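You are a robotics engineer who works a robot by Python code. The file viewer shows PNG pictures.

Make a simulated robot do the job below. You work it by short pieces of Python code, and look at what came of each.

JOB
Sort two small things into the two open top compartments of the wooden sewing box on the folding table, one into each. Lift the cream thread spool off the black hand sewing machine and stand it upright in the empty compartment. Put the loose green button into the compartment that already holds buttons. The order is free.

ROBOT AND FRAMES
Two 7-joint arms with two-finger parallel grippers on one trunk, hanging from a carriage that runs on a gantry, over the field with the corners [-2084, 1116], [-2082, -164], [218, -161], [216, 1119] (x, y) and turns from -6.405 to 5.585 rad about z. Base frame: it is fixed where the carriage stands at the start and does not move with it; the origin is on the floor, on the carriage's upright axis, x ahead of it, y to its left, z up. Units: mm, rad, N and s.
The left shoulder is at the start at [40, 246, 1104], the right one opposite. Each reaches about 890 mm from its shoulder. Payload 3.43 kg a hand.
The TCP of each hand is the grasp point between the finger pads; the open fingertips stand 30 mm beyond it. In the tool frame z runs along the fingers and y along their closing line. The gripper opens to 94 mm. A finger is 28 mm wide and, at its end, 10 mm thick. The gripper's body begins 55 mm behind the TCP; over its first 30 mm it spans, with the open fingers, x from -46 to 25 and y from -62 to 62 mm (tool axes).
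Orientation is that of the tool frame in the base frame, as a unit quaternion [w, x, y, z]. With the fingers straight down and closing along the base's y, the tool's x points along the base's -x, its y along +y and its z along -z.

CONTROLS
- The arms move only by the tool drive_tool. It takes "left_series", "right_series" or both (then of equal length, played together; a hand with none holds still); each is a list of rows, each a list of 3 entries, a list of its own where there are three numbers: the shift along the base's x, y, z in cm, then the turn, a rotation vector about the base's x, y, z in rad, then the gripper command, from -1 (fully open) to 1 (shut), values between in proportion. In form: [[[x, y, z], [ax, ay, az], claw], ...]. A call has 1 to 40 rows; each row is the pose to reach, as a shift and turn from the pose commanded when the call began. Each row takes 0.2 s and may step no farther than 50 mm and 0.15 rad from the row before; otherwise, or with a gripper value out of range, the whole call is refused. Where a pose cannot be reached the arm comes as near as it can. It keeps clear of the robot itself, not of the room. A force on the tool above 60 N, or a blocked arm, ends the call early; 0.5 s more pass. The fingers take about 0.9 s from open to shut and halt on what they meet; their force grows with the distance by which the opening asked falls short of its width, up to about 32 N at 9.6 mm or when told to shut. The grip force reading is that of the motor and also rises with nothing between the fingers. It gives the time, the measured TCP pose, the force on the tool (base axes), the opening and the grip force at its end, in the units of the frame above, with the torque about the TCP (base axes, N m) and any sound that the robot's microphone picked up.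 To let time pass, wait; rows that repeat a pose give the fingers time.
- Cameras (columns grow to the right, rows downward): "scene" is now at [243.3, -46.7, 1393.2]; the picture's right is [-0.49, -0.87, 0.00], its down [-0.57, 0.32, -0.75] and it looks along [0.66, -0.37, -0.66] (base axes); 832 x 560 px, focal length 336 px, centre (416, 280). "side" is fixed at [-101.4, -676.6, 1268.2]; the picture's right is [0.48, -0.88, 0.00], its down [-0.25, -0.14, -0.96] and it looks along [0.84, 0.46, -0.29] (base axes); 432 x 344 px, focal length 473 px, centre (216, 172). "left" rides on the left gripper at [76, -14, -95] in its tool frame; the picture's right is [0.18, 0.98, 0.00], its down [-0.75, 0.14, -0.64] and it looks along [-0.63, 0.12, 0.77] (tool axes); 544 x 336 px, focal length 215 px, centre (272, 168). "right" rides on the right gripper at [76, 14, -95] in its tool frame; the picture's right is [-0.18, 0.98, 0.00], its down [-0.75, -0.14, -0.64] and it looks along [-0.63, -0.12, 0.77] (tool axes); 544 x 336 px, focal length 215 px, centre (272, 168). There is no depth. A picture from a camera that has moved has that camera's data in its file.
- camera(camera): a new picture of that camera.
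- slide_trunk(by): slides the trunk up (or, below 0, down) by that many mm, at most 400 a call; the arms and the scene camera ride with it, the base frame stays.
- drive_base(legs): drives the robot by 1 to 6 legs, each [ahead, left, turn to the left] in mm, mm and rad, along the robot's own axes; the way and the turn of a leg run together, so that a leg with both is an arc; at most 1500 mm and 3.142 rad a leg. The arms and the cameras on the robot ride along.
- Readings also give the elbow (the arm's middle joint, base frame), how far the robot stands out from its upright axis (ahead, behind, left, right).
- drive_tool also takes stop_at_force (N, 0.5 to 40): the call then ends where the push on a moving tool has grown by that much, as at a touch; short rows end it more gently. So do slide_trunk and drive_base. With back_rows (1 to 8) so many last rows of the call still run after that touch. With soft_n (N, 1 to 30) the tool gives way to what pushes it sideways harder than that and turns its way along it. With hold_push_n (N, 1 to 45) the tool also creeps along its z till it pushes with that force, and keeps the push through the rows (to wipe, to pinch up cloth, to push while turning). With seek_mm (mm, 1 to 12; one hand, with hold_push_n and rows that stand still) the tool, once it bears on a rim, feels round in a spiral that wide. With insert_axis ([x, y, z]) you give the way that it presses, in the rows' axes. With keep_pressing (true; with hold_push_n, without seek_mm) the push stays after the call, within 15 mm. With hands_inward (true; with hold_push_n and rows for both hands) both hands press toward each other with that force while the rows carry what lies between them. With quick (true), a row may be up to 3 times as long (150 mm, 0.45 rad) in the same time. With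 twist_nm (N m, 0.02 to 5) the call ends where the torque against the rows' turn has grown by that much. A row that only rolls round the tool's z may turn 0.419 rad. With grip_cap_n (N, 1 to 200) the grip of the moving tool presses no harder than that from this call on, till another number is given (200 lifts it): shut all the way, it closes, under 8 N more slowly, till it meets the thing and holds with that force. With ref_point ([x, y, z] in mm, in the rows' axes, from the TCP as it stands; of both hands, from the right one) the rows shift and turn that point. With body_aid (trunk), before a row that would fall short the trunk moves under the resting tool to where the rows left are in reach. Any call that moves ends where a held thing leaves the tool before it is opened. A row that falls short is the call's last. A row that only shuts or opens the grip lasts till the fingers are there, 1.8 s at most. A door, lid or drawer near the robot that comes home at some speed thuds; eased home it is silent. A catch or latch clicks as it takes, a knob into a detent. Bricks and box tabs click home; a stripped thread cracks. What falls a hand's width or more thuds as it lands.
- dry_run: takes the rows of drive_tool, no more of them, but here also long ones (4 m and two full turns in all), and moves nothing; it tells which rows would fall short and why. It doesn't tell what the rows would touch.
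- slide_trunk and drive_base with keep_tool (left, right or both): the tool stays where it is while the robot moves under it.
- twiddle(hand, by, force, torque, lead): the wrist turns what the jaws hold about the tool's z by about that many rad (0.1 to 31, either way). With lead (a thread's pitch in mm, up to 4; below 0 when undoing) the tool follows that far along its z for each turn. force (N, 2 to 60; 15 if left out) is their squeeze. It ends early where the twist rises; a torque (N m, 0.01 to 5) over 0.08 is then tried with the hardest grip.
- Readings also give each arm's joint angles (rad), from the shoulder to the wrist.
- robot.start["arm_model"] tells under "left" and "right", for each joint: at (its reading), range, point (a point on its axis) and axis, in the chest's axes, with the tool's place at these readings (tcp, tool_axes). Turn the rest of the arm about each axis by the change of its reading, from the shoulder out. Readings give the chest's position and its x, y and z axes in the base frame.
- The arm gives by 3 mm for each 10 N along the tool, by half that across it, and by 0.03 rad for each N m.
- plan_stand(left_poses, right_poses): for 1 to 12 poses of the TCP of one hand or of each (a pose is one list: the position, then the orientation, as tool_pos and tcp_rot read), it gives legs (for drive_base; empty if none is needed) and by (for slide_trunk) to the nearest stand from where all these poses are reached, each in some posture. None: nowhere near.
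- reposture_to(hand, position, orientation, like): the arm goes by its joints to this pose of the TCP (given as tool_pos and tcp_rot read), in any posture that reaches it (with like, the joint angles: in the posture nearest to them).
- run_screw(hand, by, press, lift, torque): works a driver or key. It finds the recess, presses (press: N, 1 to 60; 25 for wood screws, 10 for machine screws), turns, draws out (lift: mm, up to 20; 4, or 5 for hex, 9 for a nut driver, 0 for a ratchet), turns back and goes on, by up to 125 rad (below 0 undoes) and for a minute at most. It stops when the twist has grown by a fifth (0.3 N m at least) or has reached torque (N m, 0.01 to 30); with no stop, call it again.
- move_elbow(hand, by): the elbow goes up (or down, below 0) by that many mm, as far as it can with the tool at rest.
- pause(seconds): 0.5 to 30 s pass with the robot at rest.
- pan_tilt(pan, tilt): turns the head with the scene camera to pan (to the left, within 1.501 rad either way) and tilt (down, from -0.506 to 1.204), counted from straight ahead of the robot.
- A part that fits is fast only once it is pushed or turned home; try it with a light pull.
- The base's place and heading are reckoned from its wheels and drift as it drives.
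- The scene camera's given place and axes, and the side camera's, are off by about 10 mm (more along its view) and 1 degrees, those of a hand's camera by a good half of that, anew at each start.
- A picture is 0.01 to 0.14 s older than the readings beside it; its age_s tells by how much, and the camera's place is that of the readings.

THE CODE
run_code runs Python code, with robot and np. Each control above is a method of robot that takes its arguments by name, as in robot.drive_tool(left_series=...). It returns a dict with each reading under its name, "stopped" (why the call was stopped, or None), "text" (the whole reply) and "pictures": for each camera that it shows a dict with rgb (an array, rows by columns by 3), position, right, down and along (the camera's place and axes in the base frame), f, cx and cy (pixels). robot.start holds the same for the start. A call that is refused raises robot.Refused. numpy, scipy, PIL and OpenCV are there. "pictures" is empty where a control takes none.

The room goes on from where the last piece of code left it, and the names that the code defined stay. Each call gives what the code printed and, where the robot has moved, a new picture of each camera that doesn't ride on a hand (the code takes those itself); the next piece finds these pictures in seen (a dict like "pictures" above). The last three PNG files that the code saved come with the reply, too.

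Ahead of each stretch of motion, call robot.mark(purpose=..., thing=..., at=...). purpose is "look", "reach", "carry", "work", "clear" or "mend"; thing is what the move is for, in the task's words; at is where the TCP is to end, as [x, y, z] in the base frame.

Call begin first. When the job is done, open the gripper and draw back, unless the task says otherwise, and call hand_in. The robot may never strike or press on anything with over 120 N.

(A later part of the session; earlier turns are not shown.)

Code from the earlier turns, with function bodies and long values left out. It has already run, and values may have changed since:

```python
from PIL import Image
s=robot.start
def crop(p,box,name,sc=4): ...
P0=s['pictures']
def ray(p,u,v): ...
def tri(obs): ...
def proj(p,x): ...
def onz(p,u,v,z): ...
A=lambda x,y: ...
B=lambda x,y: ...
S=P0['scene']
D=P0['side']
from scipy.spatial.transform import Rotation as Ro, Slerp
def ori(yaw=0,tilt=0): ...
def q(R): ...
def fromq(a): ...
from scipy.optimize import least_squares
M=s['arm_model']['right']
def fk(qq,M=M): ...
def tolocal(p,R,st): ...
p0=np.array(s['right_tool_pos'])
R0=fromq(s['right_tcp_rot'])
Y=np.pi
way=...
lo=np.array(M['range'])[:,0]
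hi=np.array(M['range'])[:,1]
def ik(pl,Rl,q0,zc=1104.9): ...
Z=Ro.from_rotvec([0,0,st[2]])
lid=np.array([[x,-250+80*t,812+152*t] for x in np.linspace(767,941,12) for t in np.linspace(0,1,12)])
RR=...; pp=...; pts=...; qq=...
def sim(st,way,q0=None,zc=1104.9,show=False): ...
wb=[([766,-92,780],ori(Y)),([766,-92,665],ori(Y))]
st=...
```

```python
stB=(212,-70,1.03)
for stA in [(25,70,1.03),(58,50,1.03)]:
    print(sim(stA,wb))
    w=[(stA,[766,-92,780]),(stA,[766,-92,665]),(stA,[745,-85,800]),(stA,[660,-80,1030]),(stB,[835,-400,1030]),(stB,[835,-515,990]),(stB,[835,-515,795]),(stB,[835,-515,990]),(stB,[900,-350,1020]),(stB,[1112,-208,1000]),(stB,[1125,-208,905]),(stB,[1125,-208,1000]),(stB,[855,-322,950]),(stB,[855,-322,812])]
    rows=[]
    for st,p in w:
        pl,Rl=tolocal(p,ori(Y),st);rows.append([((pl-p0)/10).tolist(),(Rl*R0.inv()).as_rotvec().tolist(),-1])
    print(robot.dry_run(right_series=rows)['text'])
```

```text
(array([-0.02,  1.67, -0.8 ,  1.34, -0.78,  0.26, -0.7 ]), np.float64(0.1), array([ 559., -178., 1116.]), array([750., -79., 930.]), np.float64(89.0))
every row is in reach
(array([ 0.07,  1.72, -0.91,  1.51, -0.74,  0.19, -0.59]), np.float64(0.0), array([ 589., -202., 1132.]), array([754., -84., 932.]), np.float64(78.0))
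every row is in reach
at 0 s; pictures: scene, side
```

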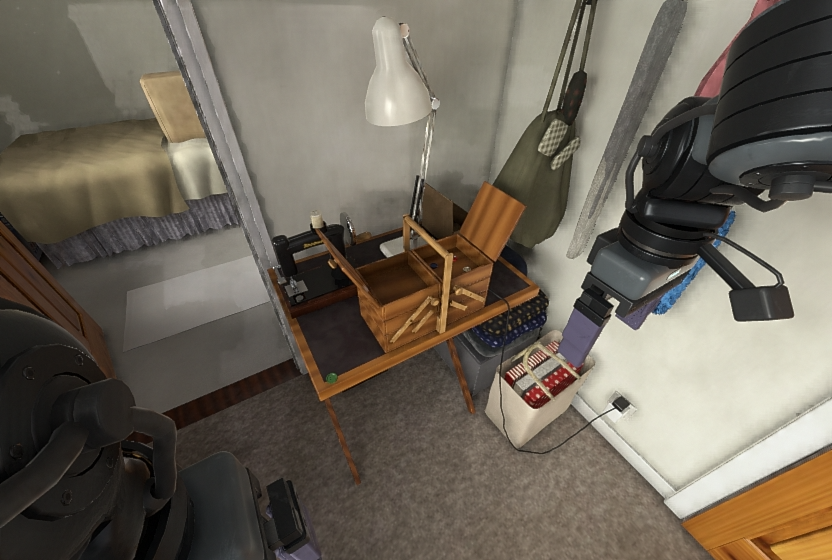

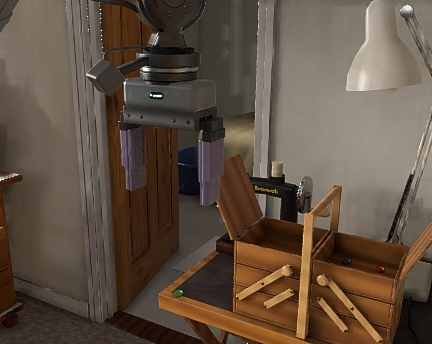

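```python
robot.mark(purpose='reach',thing='green button',at=[766,-92,665])
r=robot.drive_base(legs=[[35,52,1.03]]);print(r['text'])
r=robot.pan_tilt(pan=-1.46,tilt=0.75);print(r['text'])
last=r
```

```text
clock: 3.0
left_tool_pos: [134.5, 351.6, 1119.5]
left_tcp_rot: [0.001, -0.493, 0.87, 0.0]
left_wrist_force: [-0.5, 0.1, 0.1]
left_torque: [-0.03, 0.0, 0.0]
left_finger_gap: 94.1
left_gripper_force: 0.0
left_joint angles: [2.447, 0.351, -1.583, 2.005, -1.459, 0.866, -3.009]
left_elbow: [-152.7, 448.3, 1356.4]
right_tool_pos: [492.4, 161.7, 1106.0]
right_tcp_rot: [0.0, -0.49, 0.871, 0.0]
right_wrist_force: [0.5, 0.4, 0.0]
right_torque: [0.0, -0.01, -0.02]
right_finger_gap: 93.9
right_gripper_force: 0.0
right_joint angles: [0.016, 2.339, 0.428, 2.11, -1.436, 0.859, 2.34]
right_elbow: [450.7, -138.2, 1348.3]
trunk travel left (down, up): [-497.0, 284.0]
robot x, y, heading: [3.0, 59.8, 1.026]
stands out: [396.0, 94.0, 390.0, 565.0]
chest position: [5.1, 60.2, 1104.4]
chest axes: [[0.5183, 0.8552, 0.0001], [-0.8552, 0.5183, 0.0], [-0.0001, 0.0, 1.0]]
head pan, tilt: [-0.511, 0.719]
clock: 4.7
left_tool_pos: [134.4, 351.7, 1119.4]
left_tcp_rot: [0.001, -0.493, 0.87, 0.0]
left_wrist_force: [-0.8, -0.6, 0.2]
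left_torque: [0.0, 0.01, 0.0]
left_finger_gap: 94.1
left_gripper_force: 0.1
left_joint angles: [2.447, 0.351, -1.583, 2.004, -1.459, 0.866, -3.011]
left_elbow: [-152.7, 448.3, 1356.4]
right_tool_pos: [492.2, 161.8, 1106.0]
right_tcp_rot: [0.0, -0.491, 0.871, 0.0]
right_wrist_force: [0.0, -0.6, -1.2]
right_torque: [0.01, 0.02, -0.02]
right_finger_gap: 93.9
right_gripper_force: 0.0
right_joint angles: [0.017, 2.339, 0.428, 2.11, -1.436, 0.859, 2.34]
right_elbow: [450.7, -138.2, 1348.3]
trunk travel left (down, up): [-497.0, 284.0]
robot x, y, heading: [3.0, 59.9, 1.026]
stands out: [396.0, 94.0, 390.0, 565.0]
chest position: [5.0, 60.3, 1104.4]
chest axes: [[0.518, 0.8554, 0.0], [-0.8554, 0.518, 0.0], [0.0, 0.0, 1.0]]
head pan, tilt: [-1.461, 0.75]
at 5 s; pictures: scene, side
```

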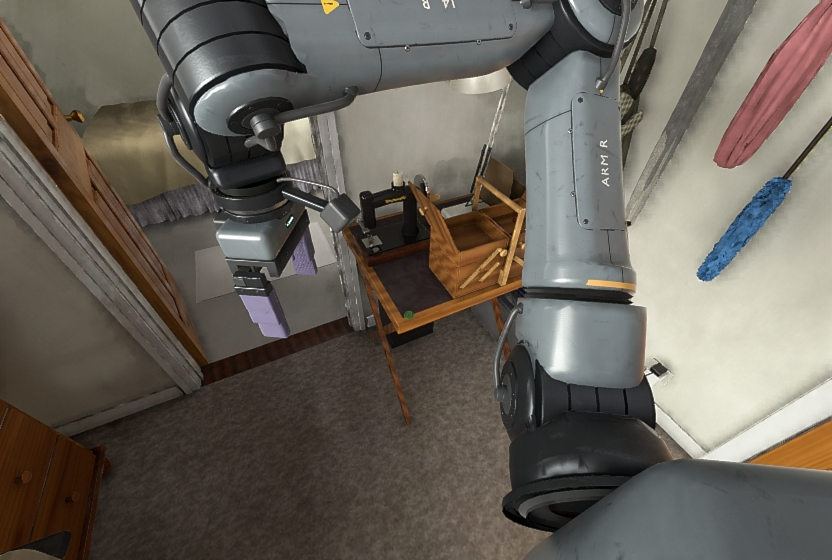

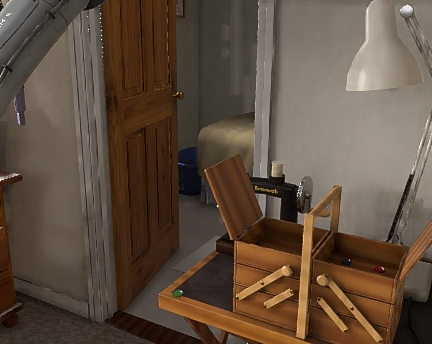

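```python
S1=seen['scene'];D1=seen['side']
print('button',tri([(S1,409,315.3),(D1,177.5,293)]),tri([(S1,409,315.3),(S,331.5,378)]))
print('lid front corner',tri([(S1,411,182),(D1,205,169)]),proj(S1,[770,-170,964]),proj(D1,[770,-170,964]))
from scipy.interpolate import PchipInterpolator
claw=lambda gap:float(np.clip(1-2*gap/94,-1,1))
def mkrows(pts,R1=None,g0=-1,g1=None,step=38,rstep=0.11,rfrac=1.0,nmin=3,gwin=(0,1)):
    p=np.array(last['right_tool_pos'],float);Rc=fromq(last['right_tcp_rot'])
    P=np.vstack([p]+[np.array(a,float) for a in pts])
    d=np.r_[0,np.cumsum(np.linalg.norm(np.diff(P,axis=0),axis=1))]
    f=PchipInterpolator(d,P);dd=np.linspace(0,d[-1],400);PP=f(dd)
    L=np.r_[0,np.cumsum(np.linalg.norm(np.diff(PP,axis=0),axis=1))]
    rv=np.zeros(3) if R1 is None else (R1*Rc.inv()).as_rotvec()
    n=int(max(nmin,np.ceil(L[-1]/step*1.25),np.ceil(np.linalg.norm(rv)/rfrac/rstep*1.25)))
    tt=np.linspace(0,1,501);v=np.minimum(1,np.minimum(tt,1-tt)/0.2+0.02);u=np.r_[0,np.cumsum((v[1:]+v[:-1]))];u/=u[-1]
    if g1 is None:g1=g0
    rows=[]
    for i in range(1,n+1):
        a=np.interp(i/n,tt,u);x=f(np.interp(a*L[-1],L,dd))
        b=np.clip((a-gwin[0])/(gwin[1]-gwin[0]),0,1)
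        rows.append([((x-p)/10).tolist(),(rv*min(1,a/rfrac)).tolist(),float(g0+(g1-g0)*b)])
    return rows
def show(r):
    print({k:r[k] for k in r if k.startswith('right') or k in('stopped','clock','chest position','robot x, y, heading') or 'sound' in k})
def go(rows,**k):
    global last
    last=robot.drive_tool(right_series=rows,**k);show(last);return last
rows=mkrows([[660,10,950],[752,-80,790]],ori(Y),-1,claw(52),rstep=0.14,rfrac=0.9,gwin=(0.3,0.7))
print(len(rows),rows[-1]);print(robot.dry_run(right_series=rows)['text'])
stA=(5,60,1.026)
sim(stA,[([660,10,950],ori(2.4)),([752,-80,790],ori(Y)),([766,-92,665],ori(Y))],show=True)
```

```text
button (array([764.6, -95.3, 643. ]), [5.3, 5.3]) (array([753.7, -91.6, 662.5]), [1.5, 1.5])
lid front corner (array([ 844.1, -141.7,  980.8]), [35.5, 35.5]) [435.24991585 215.46898813] [205.04243019 171.3634005 ]
21 [[25.98, -24.18, -31.6], [0.0, 0.0, 2.114961377191788], -0.1063829787234043]
every row is in reach
[660, 10, 950] [ 0.32  2.13 -0.49  1.93 -1.27  0.45  0.39] 0.2 [ 474. -210. 1273.] [ 628.   22. 1210.] 242.0
[752, -80, 790] [ 0.07  1.93 -0.77  1.52 -0.89  0.39 -0.61] 0.1 [ 522. -188. 1205.] [ 728.  -63. 1052.] 91.0
[766, -92, 665] [-0.02  1.56 -0.61  1.2  -0.97  0.2  -0.85] 0.3 [ 539. -187. 1083.] [755. -80. 932.] 87.0
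at 5 s; pictures: scene, side
```

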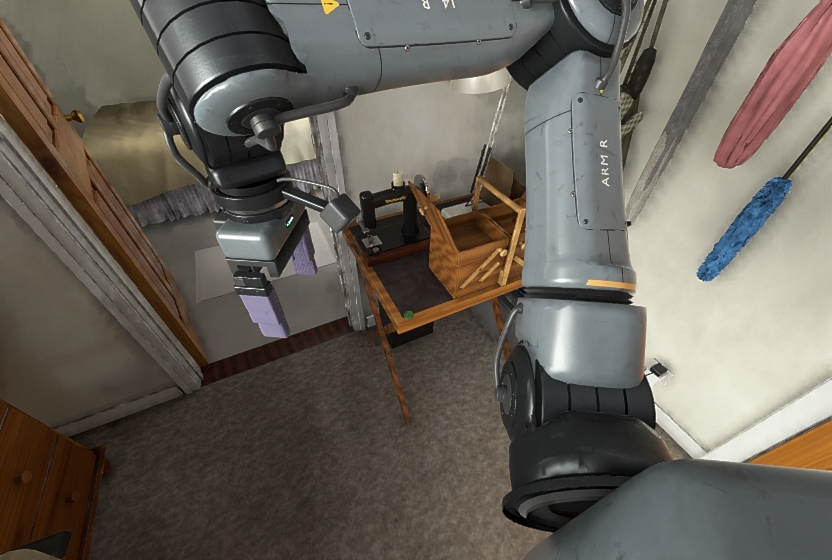

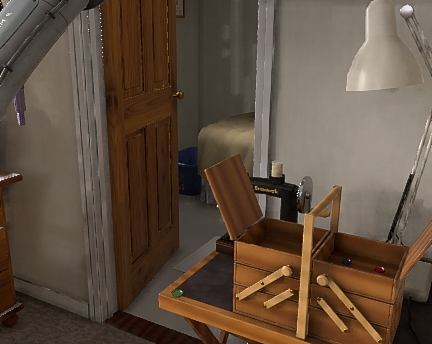

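```python
print('knob',tri([(S,332,263.5),(S1,419,215)]))
robot.mark(purpose='reach',thing='green button',at=[766,-92,665])
rows=mkrows([[670,10,950],[756,-76,765]],ori(Y),-1,claw(52),rstep=0.14,rfrac=0.88,gwin=(0.3,0.7))
print(robot.dry_run(right_series=rows)['text'])
r=go(rows)
H1=robot.camera(camera='right')['pictures']['right']
print({a:b for a,b in H1.items() if a!='rgb'},proj(H1,[766,-92,638]))
crop(H1,(0,0,544,336),'a.png',2)
```

```text
knob (array([ 873.2, -176.4,  906.2]), [1.1, 1.1])
every row is in reach
{'stopped': None, 'clock': 9.5, 'right_tool_pos': [757.6, -74.8, 766.1], 'right_tcp_rot': [0.002, 1.0, -0.002, 0.001], 'right_wrist_force': [-0.1, -0.4, 0.0], 'right_torque': [0.04, -0.01, 0.0], 'right_finger_gap': 52.2, 'right_gripper_force': 0.0, 'right_joint angles': [-0.213, 1.97, -0.667, 1.504, -0.695, 0.438, -0.497], 'right_elbow': [535.2, -157.4, 1210.7], "right joints allow a turn about the tool's z of": [3.665, -3.316], 'robot x, y, heading': [3.0, 59.9, 1.026], 'chest position': [5.0, 60.2, 1104.7]}
{'position': array([832.4, -88.7, 860.4]), 'right': array([-0.1889, -0.982 ,  0.0031]), 'down': array([-0.7543,  0.1471,  0.6398]), 'along': array([-0.6288,  0.1185, -0.7685]), 'f': 215.4, 'cx': 272.0, 'cy': 168.0, 'age_s': 0.048} [287.31627929  73.94431278]
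at 9 s; pictures: scene, side, a.png
```

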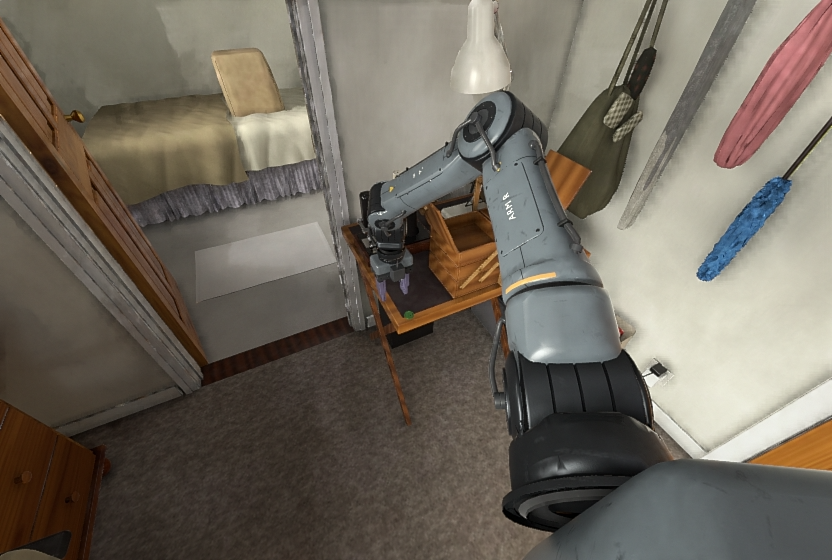

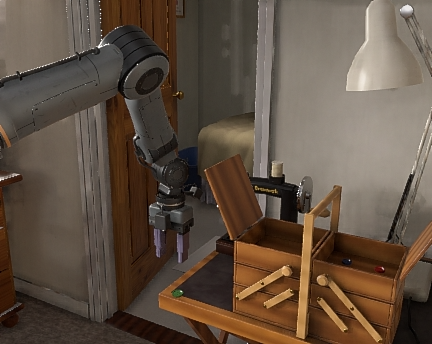

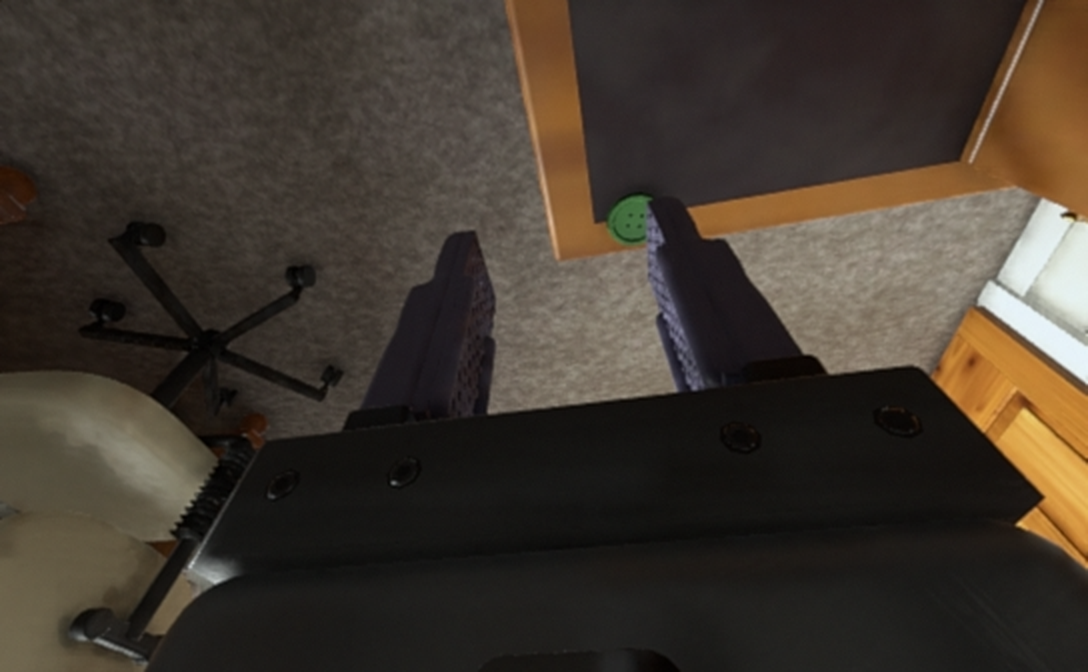

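```python
S2=seen['scene'];D2=seen['side']
for z in (620,638,655,670): print(z,onz(H1,316.5,109.5,z),onz(H1,278.5,130,z),onz(H1,485,81,z))
print(tri([(H1,316.5,109.5),(D2,177.5,293)]),tri([(H1,316.5,109.5),(S2,409,315.3)]),tri([(H1,316.5,109.5),(P0['left'],203,164)]))
tp=np.array(last['right_tool_pos'])
for sg in (1,-1):
    X=tp+[0,sg*31,-30];print(proj(S2,X),proj(D2,X),proj(H1,X),proj(H1,tp+[10,sg*26,-30]),proj(H1,tp+[-10,sg*26,-30]))
crop(S2,(360,240,440,340),'a.png',10);crop(D2,(135,190,225,310),'b.png',9);crop(H1,(190,70,390,220),'c.png',6)
```

```text
620 [ 714.2 -120.4  620. ] [695.6 -71.5 620. ] [ 712.4 -302.8  620. ]
638 [ 723.1 -118.1  638. ] [705.9 -72.8 638. ] [ 721.4 -286.8  638. ]
655 [ 731.4 -115.8  655. ] [715.5 -74.  655. ] [ 729.9 -271.7  655. ]
670 [ 738.8 -113.8  670. ] [724.1 -75.1 670. ] [ 737.4 -258.3  670. ]
(array([ 733.2, -114. ,  660.1]), [1.3, 1.3]) (array([ 745. , -100.3,  675.9]), [12.8, 12.8]) (array([ 730.5, -115.9,  653.1]), [0.2, 0.2])
[391.94805264 302.28876839] [158.88420378 253.9080342 ] [227.79620728 143.96519885] [230.25423429 130.14551802] [238.9716458  154.40456943]
[413.08930173 295.29357651] [180.01701282 259.56422604] [318.80471986 128.72975027] [309.92044588 116.19609883] [312.20581969 142.65924556]
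at 9 s; pictures: a.png, b.png, c.png
```

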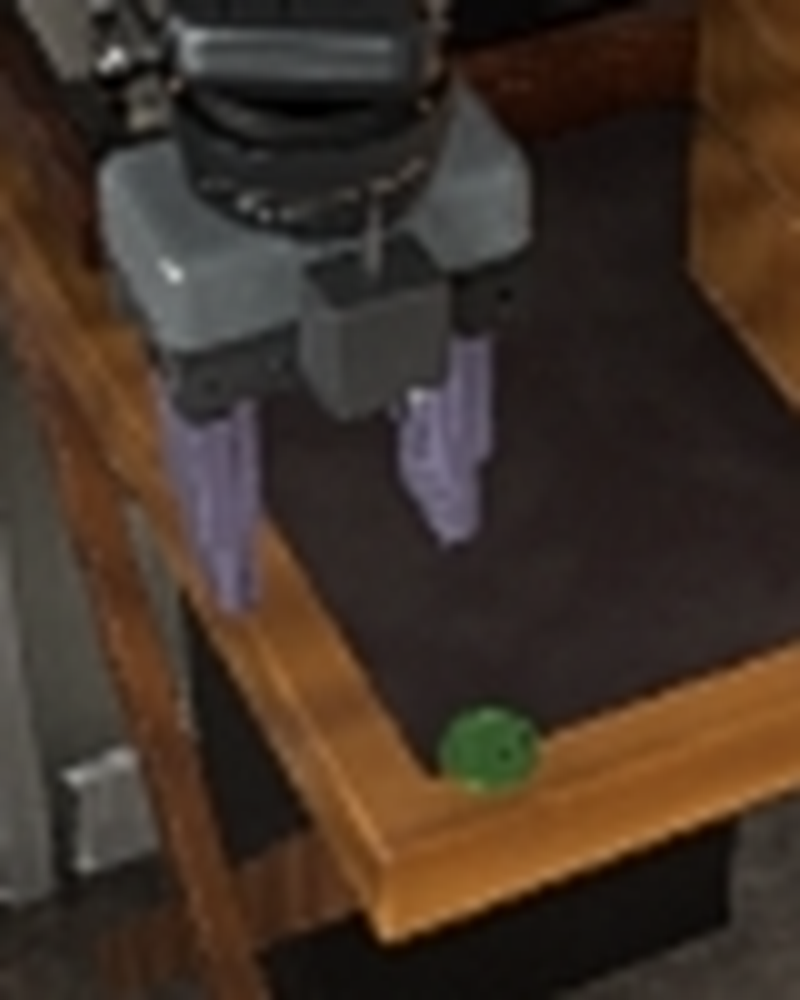

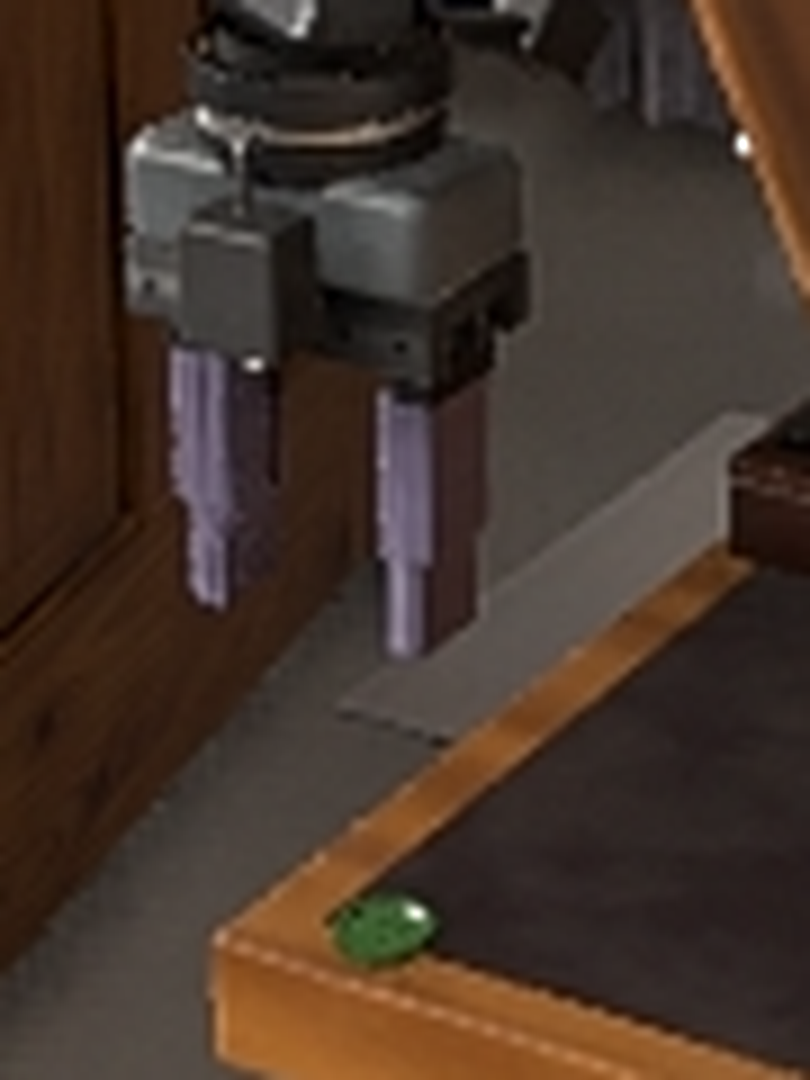

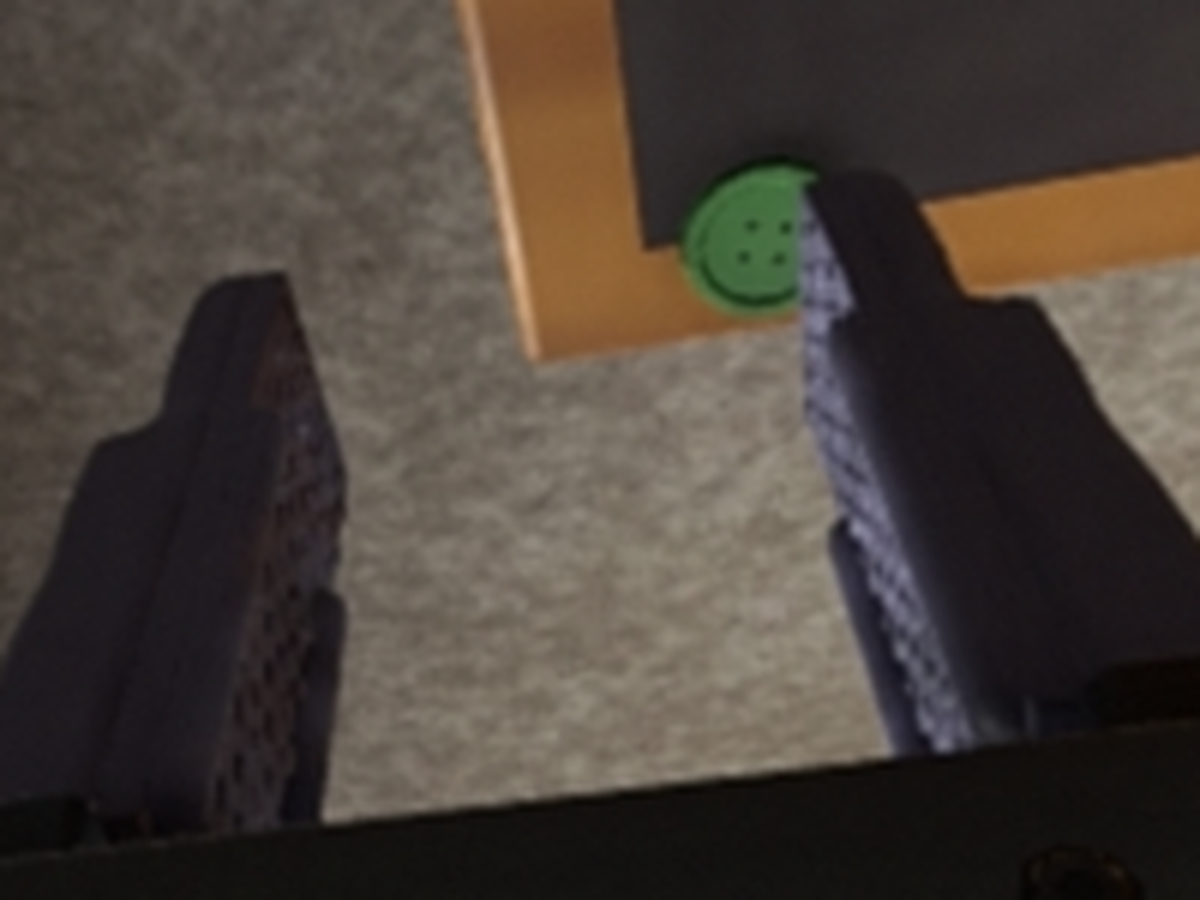

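```python
def cropg(p,box,name,sc=4,gam=0.65):
    a=(255*(np.asarray(p['rgb'])/255.)**gam).astype(np.uint8)
    im=Image.fromarray(a).crop(box);im.resize((im.width*sc,im.height*sc),Image.BICUBIC).save(name)
cropg(P0['right'],(180,70,400,220),'a.png',6)
cropg(S1,(335,160,535,340),'b.png',6)
cropg(P0['left'],(0,60,250,270),'c.png',5,1)
```

```text
at 9 s; pictures: a.png, b.png, c.png
```

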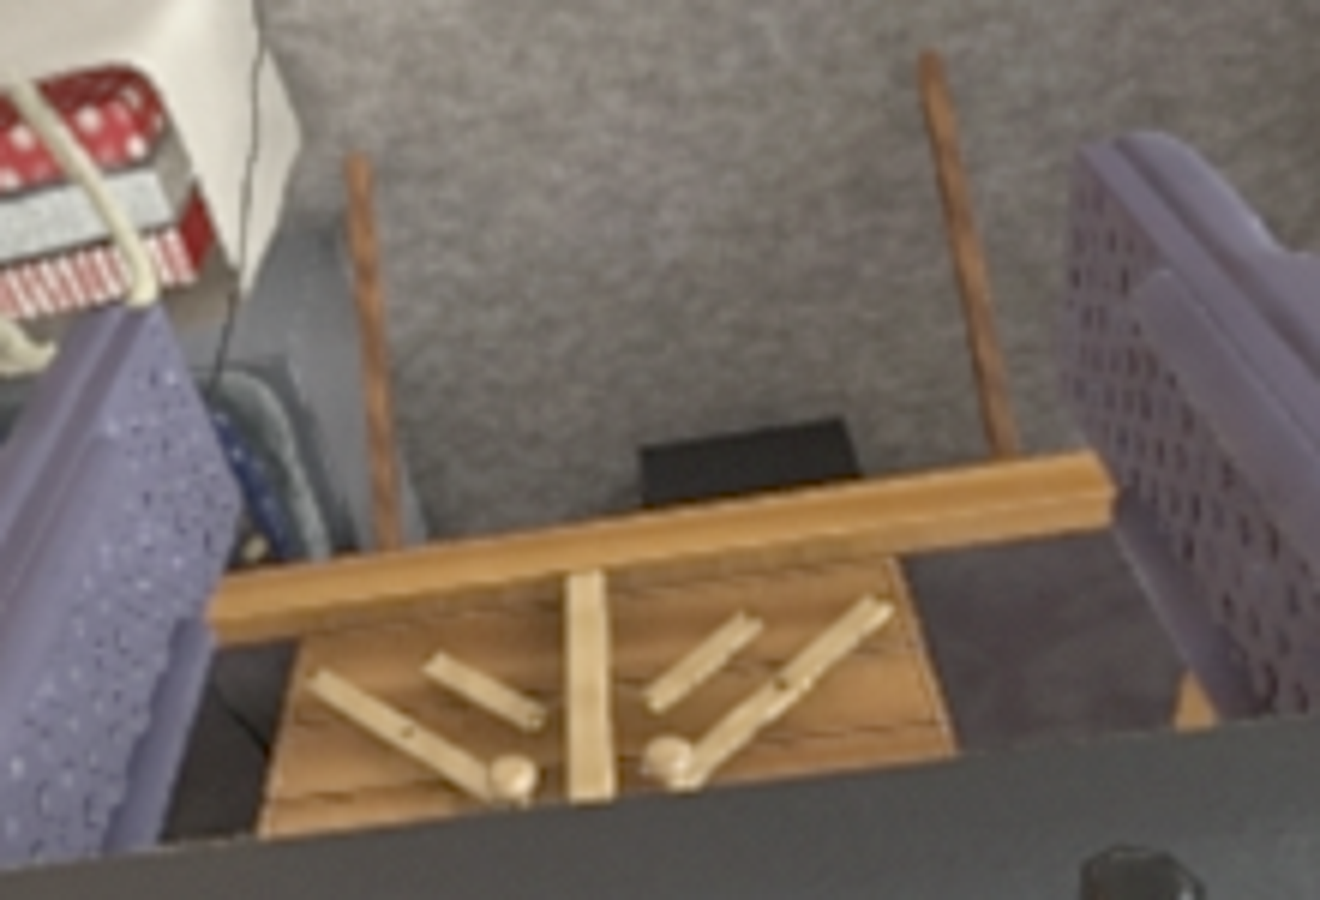

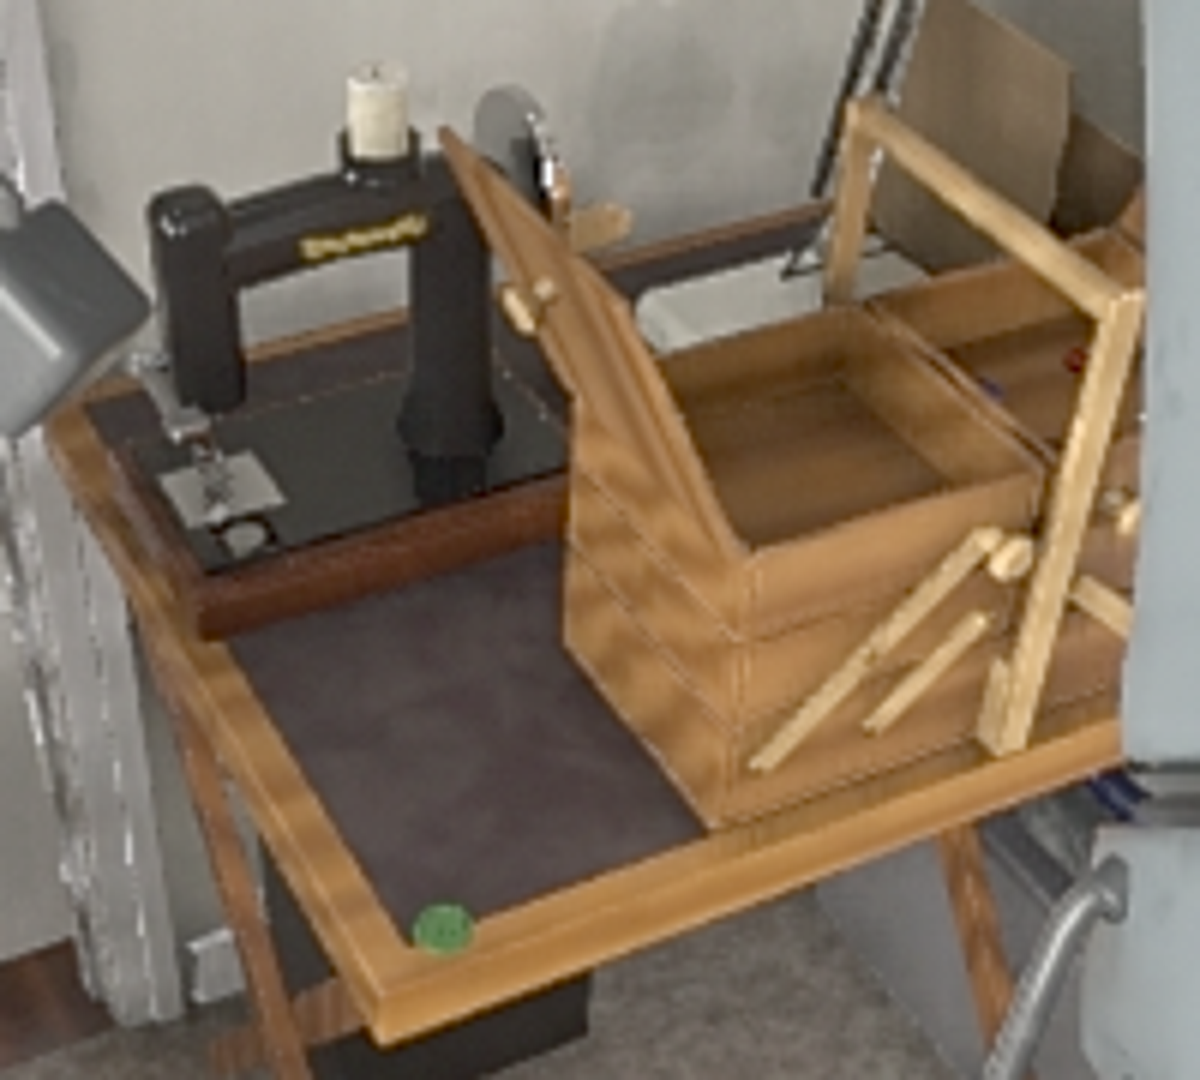

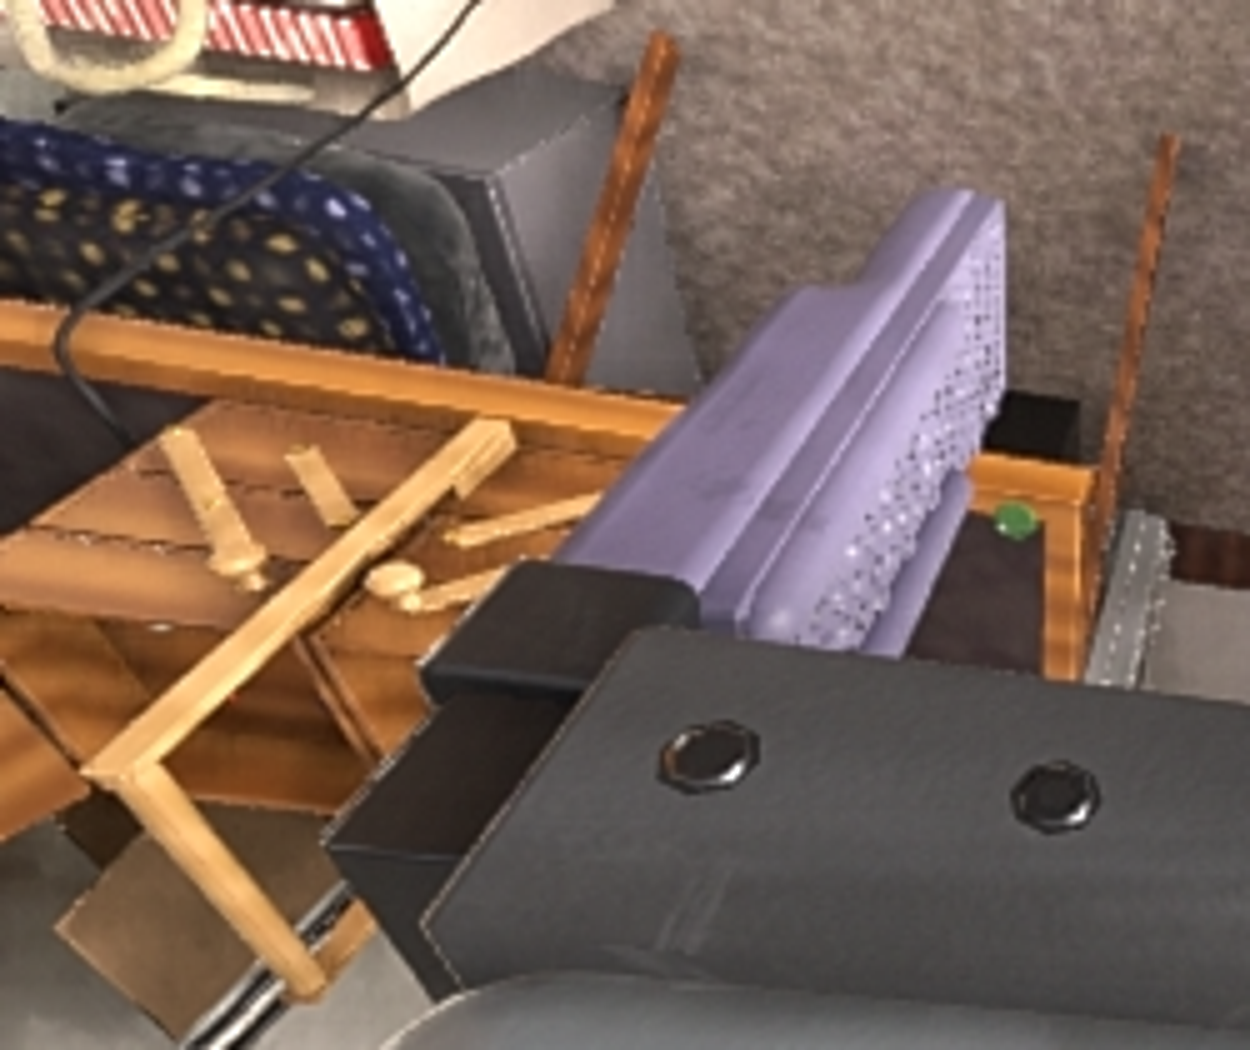

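```python
V={'S0':('scene',S,0),'S1':('scene',S1,1),'D':('side',D,0),'L0':('left',P0['left'],0),'R0':('right',P0['right'],0),'H1':('right',H1,1)}
OB=[]
def add(view,x0,y0,sc,d,sig=1.0):
    for k,(x,y) in d.items(): OB.append((view,k,x0+x/sc,y0+y/sc,sig))
add('S0',250,160,4,{k:v[0] for k,v in pts.items() if k not in('lidLF','spoolbot')}) if isinstance(pts,dict) else None
PT={'button':((326,872),(110,652)),'spooltop':((263,212),(509,128)),'tablecorner':((277,930),(37,658)),'boxFLtop':((533,587),(340,445)),'boxFLbot':((545,770),(336,724)),'boxBLtop':((428,436),(460,352)),'boxFRtop':((970,410),(985,596)),'boxBRtop':((835,295),(1033,468)),'handleF':((797,378),(638,338)),'handleB':((625,222),(752,225)),'blue':((736,423),(786,526)),'red':((817,394),(919,558)),'lidLB':((265,278),(357,96)),'handlebot':((768,690),(603,835)),'knobL':((741,571),(546,566)),'knobR':((836,528),(688,602)),'pinL':((645,643),(449,613)),'pinR':((884,539),(808,713))}
OB=[]
add('S0',250,160,4,{k:v[0] for k,v in PT.items()});add('D',150,130,4,{k:v[1] for k,v in PT.items()})
add('S0',0,0,2,{'legL':(716,967),'legR':(946,827)},1.5)
add('S1',335,160,6,{'button':(444,927),'spooltop':(377,72),'tablecorner':(382,996),'boxFLtop':(748,556),'boxFLbot':(716,830),'handleF':(1124,296),'handleB':(865,102),'lidLB':(443,128),'handlebot':(1010,753),'knobL':(1012,559),'pinL':(871,655),'lidLF':(625,305)})
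add('D',0,0,1,{'lidLF':(205.5,169.5)},1.5)
add('S1',0,0,1,{'legL':(408.5,424)},1.5)
add('R0',180,70,6,{'legL':(930,50),'legR':(357,153),'tablecorner':(1116,490),'boxFLbot':(893,557),'handlebot':(586,572),'knobL':(668,760),'knobR':(513,777),'pinL':(783,684),'pinR':(408,733)})
add('L0',0,60,5,{'legL':(1170,135),'legR':(663,33),'tablecorner':(1086,503),'button':(1016,521),'handlebot':(492,420),'knobL':(394,580),'knobR':(238,560),'handleF':(115,776),'pinR':(210,502)})
add('H1',190,70,6,{'button':(765,243),'tablecorner':(535,361)},0.7);add('H1',0,0,2,{'boxFLbot':(970,162)})
# known finger points: (view, stand, xyz in wheel frame of that stand, u, v, sigma)
KN=[]
def fing(view,stand,r,d,x0,y0,sc,sig=1.0):
    R=fromq(r['right_tcp_rot']);g=r['right_finger_gap']/2
    for (sx,sy,off),(x,y) in d.items():
        KN.append((view,stand,np.array(r['right_tool_pos']),R,(sx,sy*(g+off)),x0+x/sc,y0+y/sc,sig))
r1=last
fing('H1',1,r1,{(1,-1,0):(286,273),(-1,-1,0):(346,470),(1,1,0):(803,185),(-1,1,0):(805,420)},190,70,6)
fing('R0',0,s,{(1,-1,0):(160,302),(-1,-1,0):(241,492),(1,1,0):(1078,148),(-1,1,0):(1060,385)},180,70,6)
fing('D',1,r1,{(-1,-1,5):(208,606),(-1,1,5):(403,657),(1,1,10):(476,622)},135,190,9)
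fing('S1',1,r1,{(-1,-1,5):(237,613),(-1,1,5):(458,543)},360,240,10)
fing('D',0,s,{(1,-1,5):(205,205.5),(1,1,5):(129,190.5)},0,0,1,2)
cams=['scene','side','left','right']
def corr(p,e):
    B=np.array([p['right'],p['down'],p['along']]).T
    B2=B@Ro.from_rotvec(e[3:6]).as_matrix()
    return dict(p,position=np.array(p['position'])+B@e[:3],right=B2[:,0],down=B2[:,1],along=B2[:,2],f=p['f']*(1+e[6]))
CEN={0:np.zeros(3),1:np.array([5,60,0.])}
def solve(ref,flat=(('tablecorner','boxFLbot',0),('button','tablecorner',4))):
    global E,X,DR
    names=sorted({o[1] for o in OB if sum(p[1]==o[1] for p in OB)>1});others=[k for k in CEN if k!=ref]
    X0=np.array([tri([(V[o[0]][1],o[2],o[3]) for o in OB if o[1]==n])[0] for n in names])
    def unpack(x):
        E={c:x[7*i:7*i+7] for i,c in enumerate(cams)};DR={k:x[28+3*i:31+3*i] for i,k in enumerate(others)};DR[ref]=np.zeros(3)
        return E,DR,dict(zip(names,x[28+3*len(others):].reshape(-1,3)))
    def f(x):
        E,DR,X=unpack(x);C={k:corr(v[1],E[v[0]]) for k,v in V.items()};res=[]
        Zs={k:Ro.from_rotvec([0,0,d[2]]).as_matrix() for k,d in DR.items()}
        to=lambda k,p:Zs[k]@(p-CEN[k])+CEN[k]+[DR[k][0],DR[k][1],0]
        fr=lambda k,p:Zs[k].T@(p-CEN[k]-[DR[k][0],DR[k][1],0])+CEN[k]
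        for v,n,a,b,sg in OB:
            res+=list((proj(C[v],to(V[v][2],X[n]))-[a,b])/sg) if n in X else [0,0]
        for v,k,t,R,(sx,y),a,b,sg in KN:
            res+=list((proj(C[v],to(V[v][2],fr(k,t+R.apply([sx*13.5,y,30]))))-[a,b])/sg)
        for c in cams:
            k=1 if c in('scene','side') else .6
            res+=list(E[c]/np.array([8*k,8*k,14*k,.014*k,.014*k,.014*k,.008]))
        ks=sorted(CEN)
        for a,b in zip(ks[:-1],ks[1:]): res+=list((DR[a]-DR[b])/[4,4,.01])
        for a,b,dz in flat: res.append((X[a][2]-X[b][2]-dz)/1.5)
        for n in('legL','legR'): res.append(X[n][2]/6)
        return np.array(res)
    x0=np.r_[np.zeros(28+3*len(others)),X0.ravel()]
    sol=least_squares(f,x0,x_scale='jac',loss='soft_l1');E,DR,X=unpack(sol.x)
    sd=np.sqrt(np.diag(np.linalg.inv(sol.jac.T@sol.jac)))[28+3*len(others):].reshape(-1,3)
    print('rms',np.sqrt(np.mean(sol.fun**2)).round(2));[print(c,E[c].round(3)) for c in cams];print(DR)
    for n,e in zip(names,sd): print(n,X[n].round(1),e.round(1))
    lab=[o[:2] for o in OB]+[(k[0],k[4]) for k in KN]
    print([(l,sol.fun[2*i:2*i+2].round(1).tolist()) for i,l in enumerate(lab) if np.abs(sol.fun[2*i:2*i+2]).max()>1.8])
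np.set_printoptions(suppress=True)
solve(1)
```

```text
rms 1.8
scene [ 0.899  2.288  1.362 -0.012  0.027  0.011  0.001]
side [-8.538  2.166 12.973  0.003  0.    -0.006  0.003]
left [-0.097  5.325  0.343 -0.003  0.006 -0.002  0.001]
right [-7.492  4.61   5.344 -0.005  0.002 -0.011 -0.003]
{0: array([ 1.03733069, -1.27511287,  0.00048859]), 1: array([0., 0., 0.])}
blue [ 837.4 -468.1  791.2] [5.7 3.4 4. ]
boxBLtop [ 883.2 -259.6  833. ] [5.4 2.8 3.9]
boxBRtop [ 881.3 -581.1  833.7] [6.8 4.2 4.3]
boxFLbot [ 729.8 -255.8  661.3] [1.4 1.7 1.9]
boxFLtop [ 730.1 -256.6  833.9] [3.6 2.2 3. ]
boxFRtop [ 730.  -580.7  833.1] [5.5 3.8 3.8]
button [ 729.5 -106.6  664.4] [1.  0.8 1.7]
handleB [ 906.6 -419.8  931.5] [5.  3.6 3.2]
handleF [ 712.1 -418.6  931.9] [3.6 3.  2.5]
handlebot [ 708.6 -418.8  664.2] [3.6 2.5 3.5]
knobL [ 702.7 -382.7  808.7] [3.3 2.4 2.7]
knobR [ 702.5 -453.9  809. ] [3.8 2.8 2.9]
legL [707.3 -91.8   0.3] [5.5 4.  5.8]
legR [ 704.1 -625.9    0.1] [6.6 5.4 5.9]
lidLB [ 888.7 -183.4  977.9] [4.8 2.7 3.2]
lidLF [ 729.5 -183.8  981. ] [4.2 2.7 3.2]
pinL [ 719.5 -325.5  757.6] [3.4 2.2 3.1]
pinR [ 718.1 -511.   757.7] [4.1 3.1 3.3]
red [ 835.8 -536.7  791.1] [6.1 3.7 4.2]
spooltop [1042.8 -222.2  927.5] [6.  3.4 3.7]
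tablecorner [711.9 -66.6 659.9] [1.1 0.9 1.7]
[(('R0', 'tablecorner'), [24.8, -1.6]), (('H1', (-1, -26.1)), [1.9, 1.4]), (('R0', (-1, -46.95)), [-0.8, 1.8]), (('R0', (1, 46.95)), [-2.9, 0.5]), (('R0', (-1, 46.95)), [-3.0, 0.1])]
at 9 s; pictures: none, as the robot has not moved
```

```python
OB=[o for o in OB if o[:2]!=('R0','tablecorner')]
solve(1)
lid=np.array([[x,-257+74*t,833+147*t] for x in np.linspace(729,889,12) for t in np.linspace(0,1,12)])
sim(stA,[([757,-75,766],ori(Y)),([730,-107,720],ori(Y)),([730,-107,690],ori(Y))],q0=last['right_joint angles'],show=True)
Hc=corr(H1,E['right'])
print([onz(Hc,190+x/6,70+y/6,664) for x,y in[(681,245),(765,315),(775,166)]])
```

```text
rms 0.56
scene [ 1.239  3.117 -1.292 -0.011  0.027  0.011  0.001]
side [-7.3    2.22  10.138  0.003 -0.001 -0.006  0.002]
left [ 0.39   4.506 -0.707 -0.003  0.006 -0.002  0.001]
right [-7.395  4.684  4.826 -0.005  0.001 -0.009  0.   ]
{0: array([ 0.33652382, -1.2391217 ,  0.00144398]), 1: array([0., 0., 0.])}
blue [ 837.7 -469.3  791. ] [5.7 3.4 4. ]
boxBLtop [ 883.6 -260.1  833. ] [5.4 2.8 3.9]
boxBRtop [ 881.7 -582.7  833.6] [6.8 4.2 4.3]
boxFLbot [ 729.3 -256.2  660.9] [1.4 1.7 1.9]
boxFLtop [ 730.1 -257.1  833.8] [3.6 2.2 3. ]
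boxFRtop [ 730.  -582.2  832.9] [5.6 3.8 3.8]
button [ 729.3 -106.6  664. ] [1.  0.8 1.7]
handleB [ 907.3 -420.9  931.7] [5.  3.6 3.2]
handleF [ 712.2 -419.7  931.9] [3.6 3.  2.5]
handlebot [ 708.6 -419.9  663.7] [3.6 2.5 3.6]
knobL [ 702.8 -383.7  808.4] [3.3 2.4 2.7]
knobR [ 702.5 -455.1  808.7] [3.8 2.8 2.9]
legL [707.5 -92.6  -0.2] [5.3 4.1 5.8]
legR [ 703.9 -626.8    0.1] [6.5 5.4 5.9]
lidLB [ 889.3 -183.8  978.3] [4.9 2.7 3.2]
lidLF [ 729.6 -184.2  981.3] [4.2 2.7 3.2]
pinL [ 719.6 -326.4  757.3] [3.4 2.2 3.1]
pinR [ 718.1 -512.3  757.3] [4.1 3.  3.3]
red [ 836.  -538.1  790.9] [6.1 3.7 4.2]
spooltop [1043.8 -222.6  927.7] [6.1 3.4 3.7]
tablecorner [711.5 -66.3 659.4] [1.1 0.8 1.7]
[(('H1', (-1, -26.1)), [2.0, 1.4]), (('R0', (-1, -46.95)), [-0.7, 1.9]), (('R0', (1, 46.95)), [-3.1, 0.4]), (('R0', (-1, 46.95)), [-3.0, -0.1])]
[757, -75, 766] [-0.21  1.97 -0.67  1.5  -0.69  0.44 -0.5 ] 0.0 [ 535. -158. 1211.] [ 728.  -59. 1027.] 111.0
[730, -107, 720] [-0.16  1.92 -0.84  1.55 -0.56  0.36 -0.5 ] 0.0 [ 533. -172. 1196.] [706. -94. 983.] 89.0
[730, -107, 690] [-0.2   1.84 -0.79  1.5  -0.58  0.33 -0.53] 0.0 [ 539. -175. 1168.] [708. -94. 954.] 90.0
[array([731.3, -93.2, 664. ]), array([ 716.2, -105.9,  664. ]), array([ 741.7, -108.7,  664. ])]
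at 9 s; pictures: none, as the robot has not moved
```

```python
robot.mark(purpose='reach',thing='green button',at=[729.5,-106.5,691])
r=go(mkrows([[734,-101,738],[729.5,-106.5,711]],ori(Y),claw(52),claw(46),step=22))
H2=robot.camera(camera='right')['pictures']['right'];r2=last
print(proj(corr(H2,E['right']),X['button']))
cropg(H2,(190,50,390,200),'a.png',6,0.8);crop(H2,(0,0,544,336),'b.png',2)
```

```text
{'stopped': None, 'clock': 11.0, 'right_tool_pos': [727.4, -107.2, 709.1], 'right_tcp_rot': [-0.004, 1.0, 0.001, -0.001], 'right_wrist_force': [0.0, 0.2, 0.0], 'right_torque': [-0.01, -0.01, 0.01], 'right_finger_gap': 46.0, 'right_gripper_force': 0.0, 'right_joint angles': [-0.145, 1.899, -0.852, 1.546, -0.564, 0.351, -0.51], 'right_elbow': [538.1, -176.0, 1186.8], "right joints allow a turn about the tool's z of": [3.665, -3.142], 'robot x, y, heading': [3.0, 59.9, 1.026], 'chest position': [5.0, 60.2, 1104.8]}
[282.34745382 113.87600575]
at 11 s; pictures: scene, side, a.png, b.png
```

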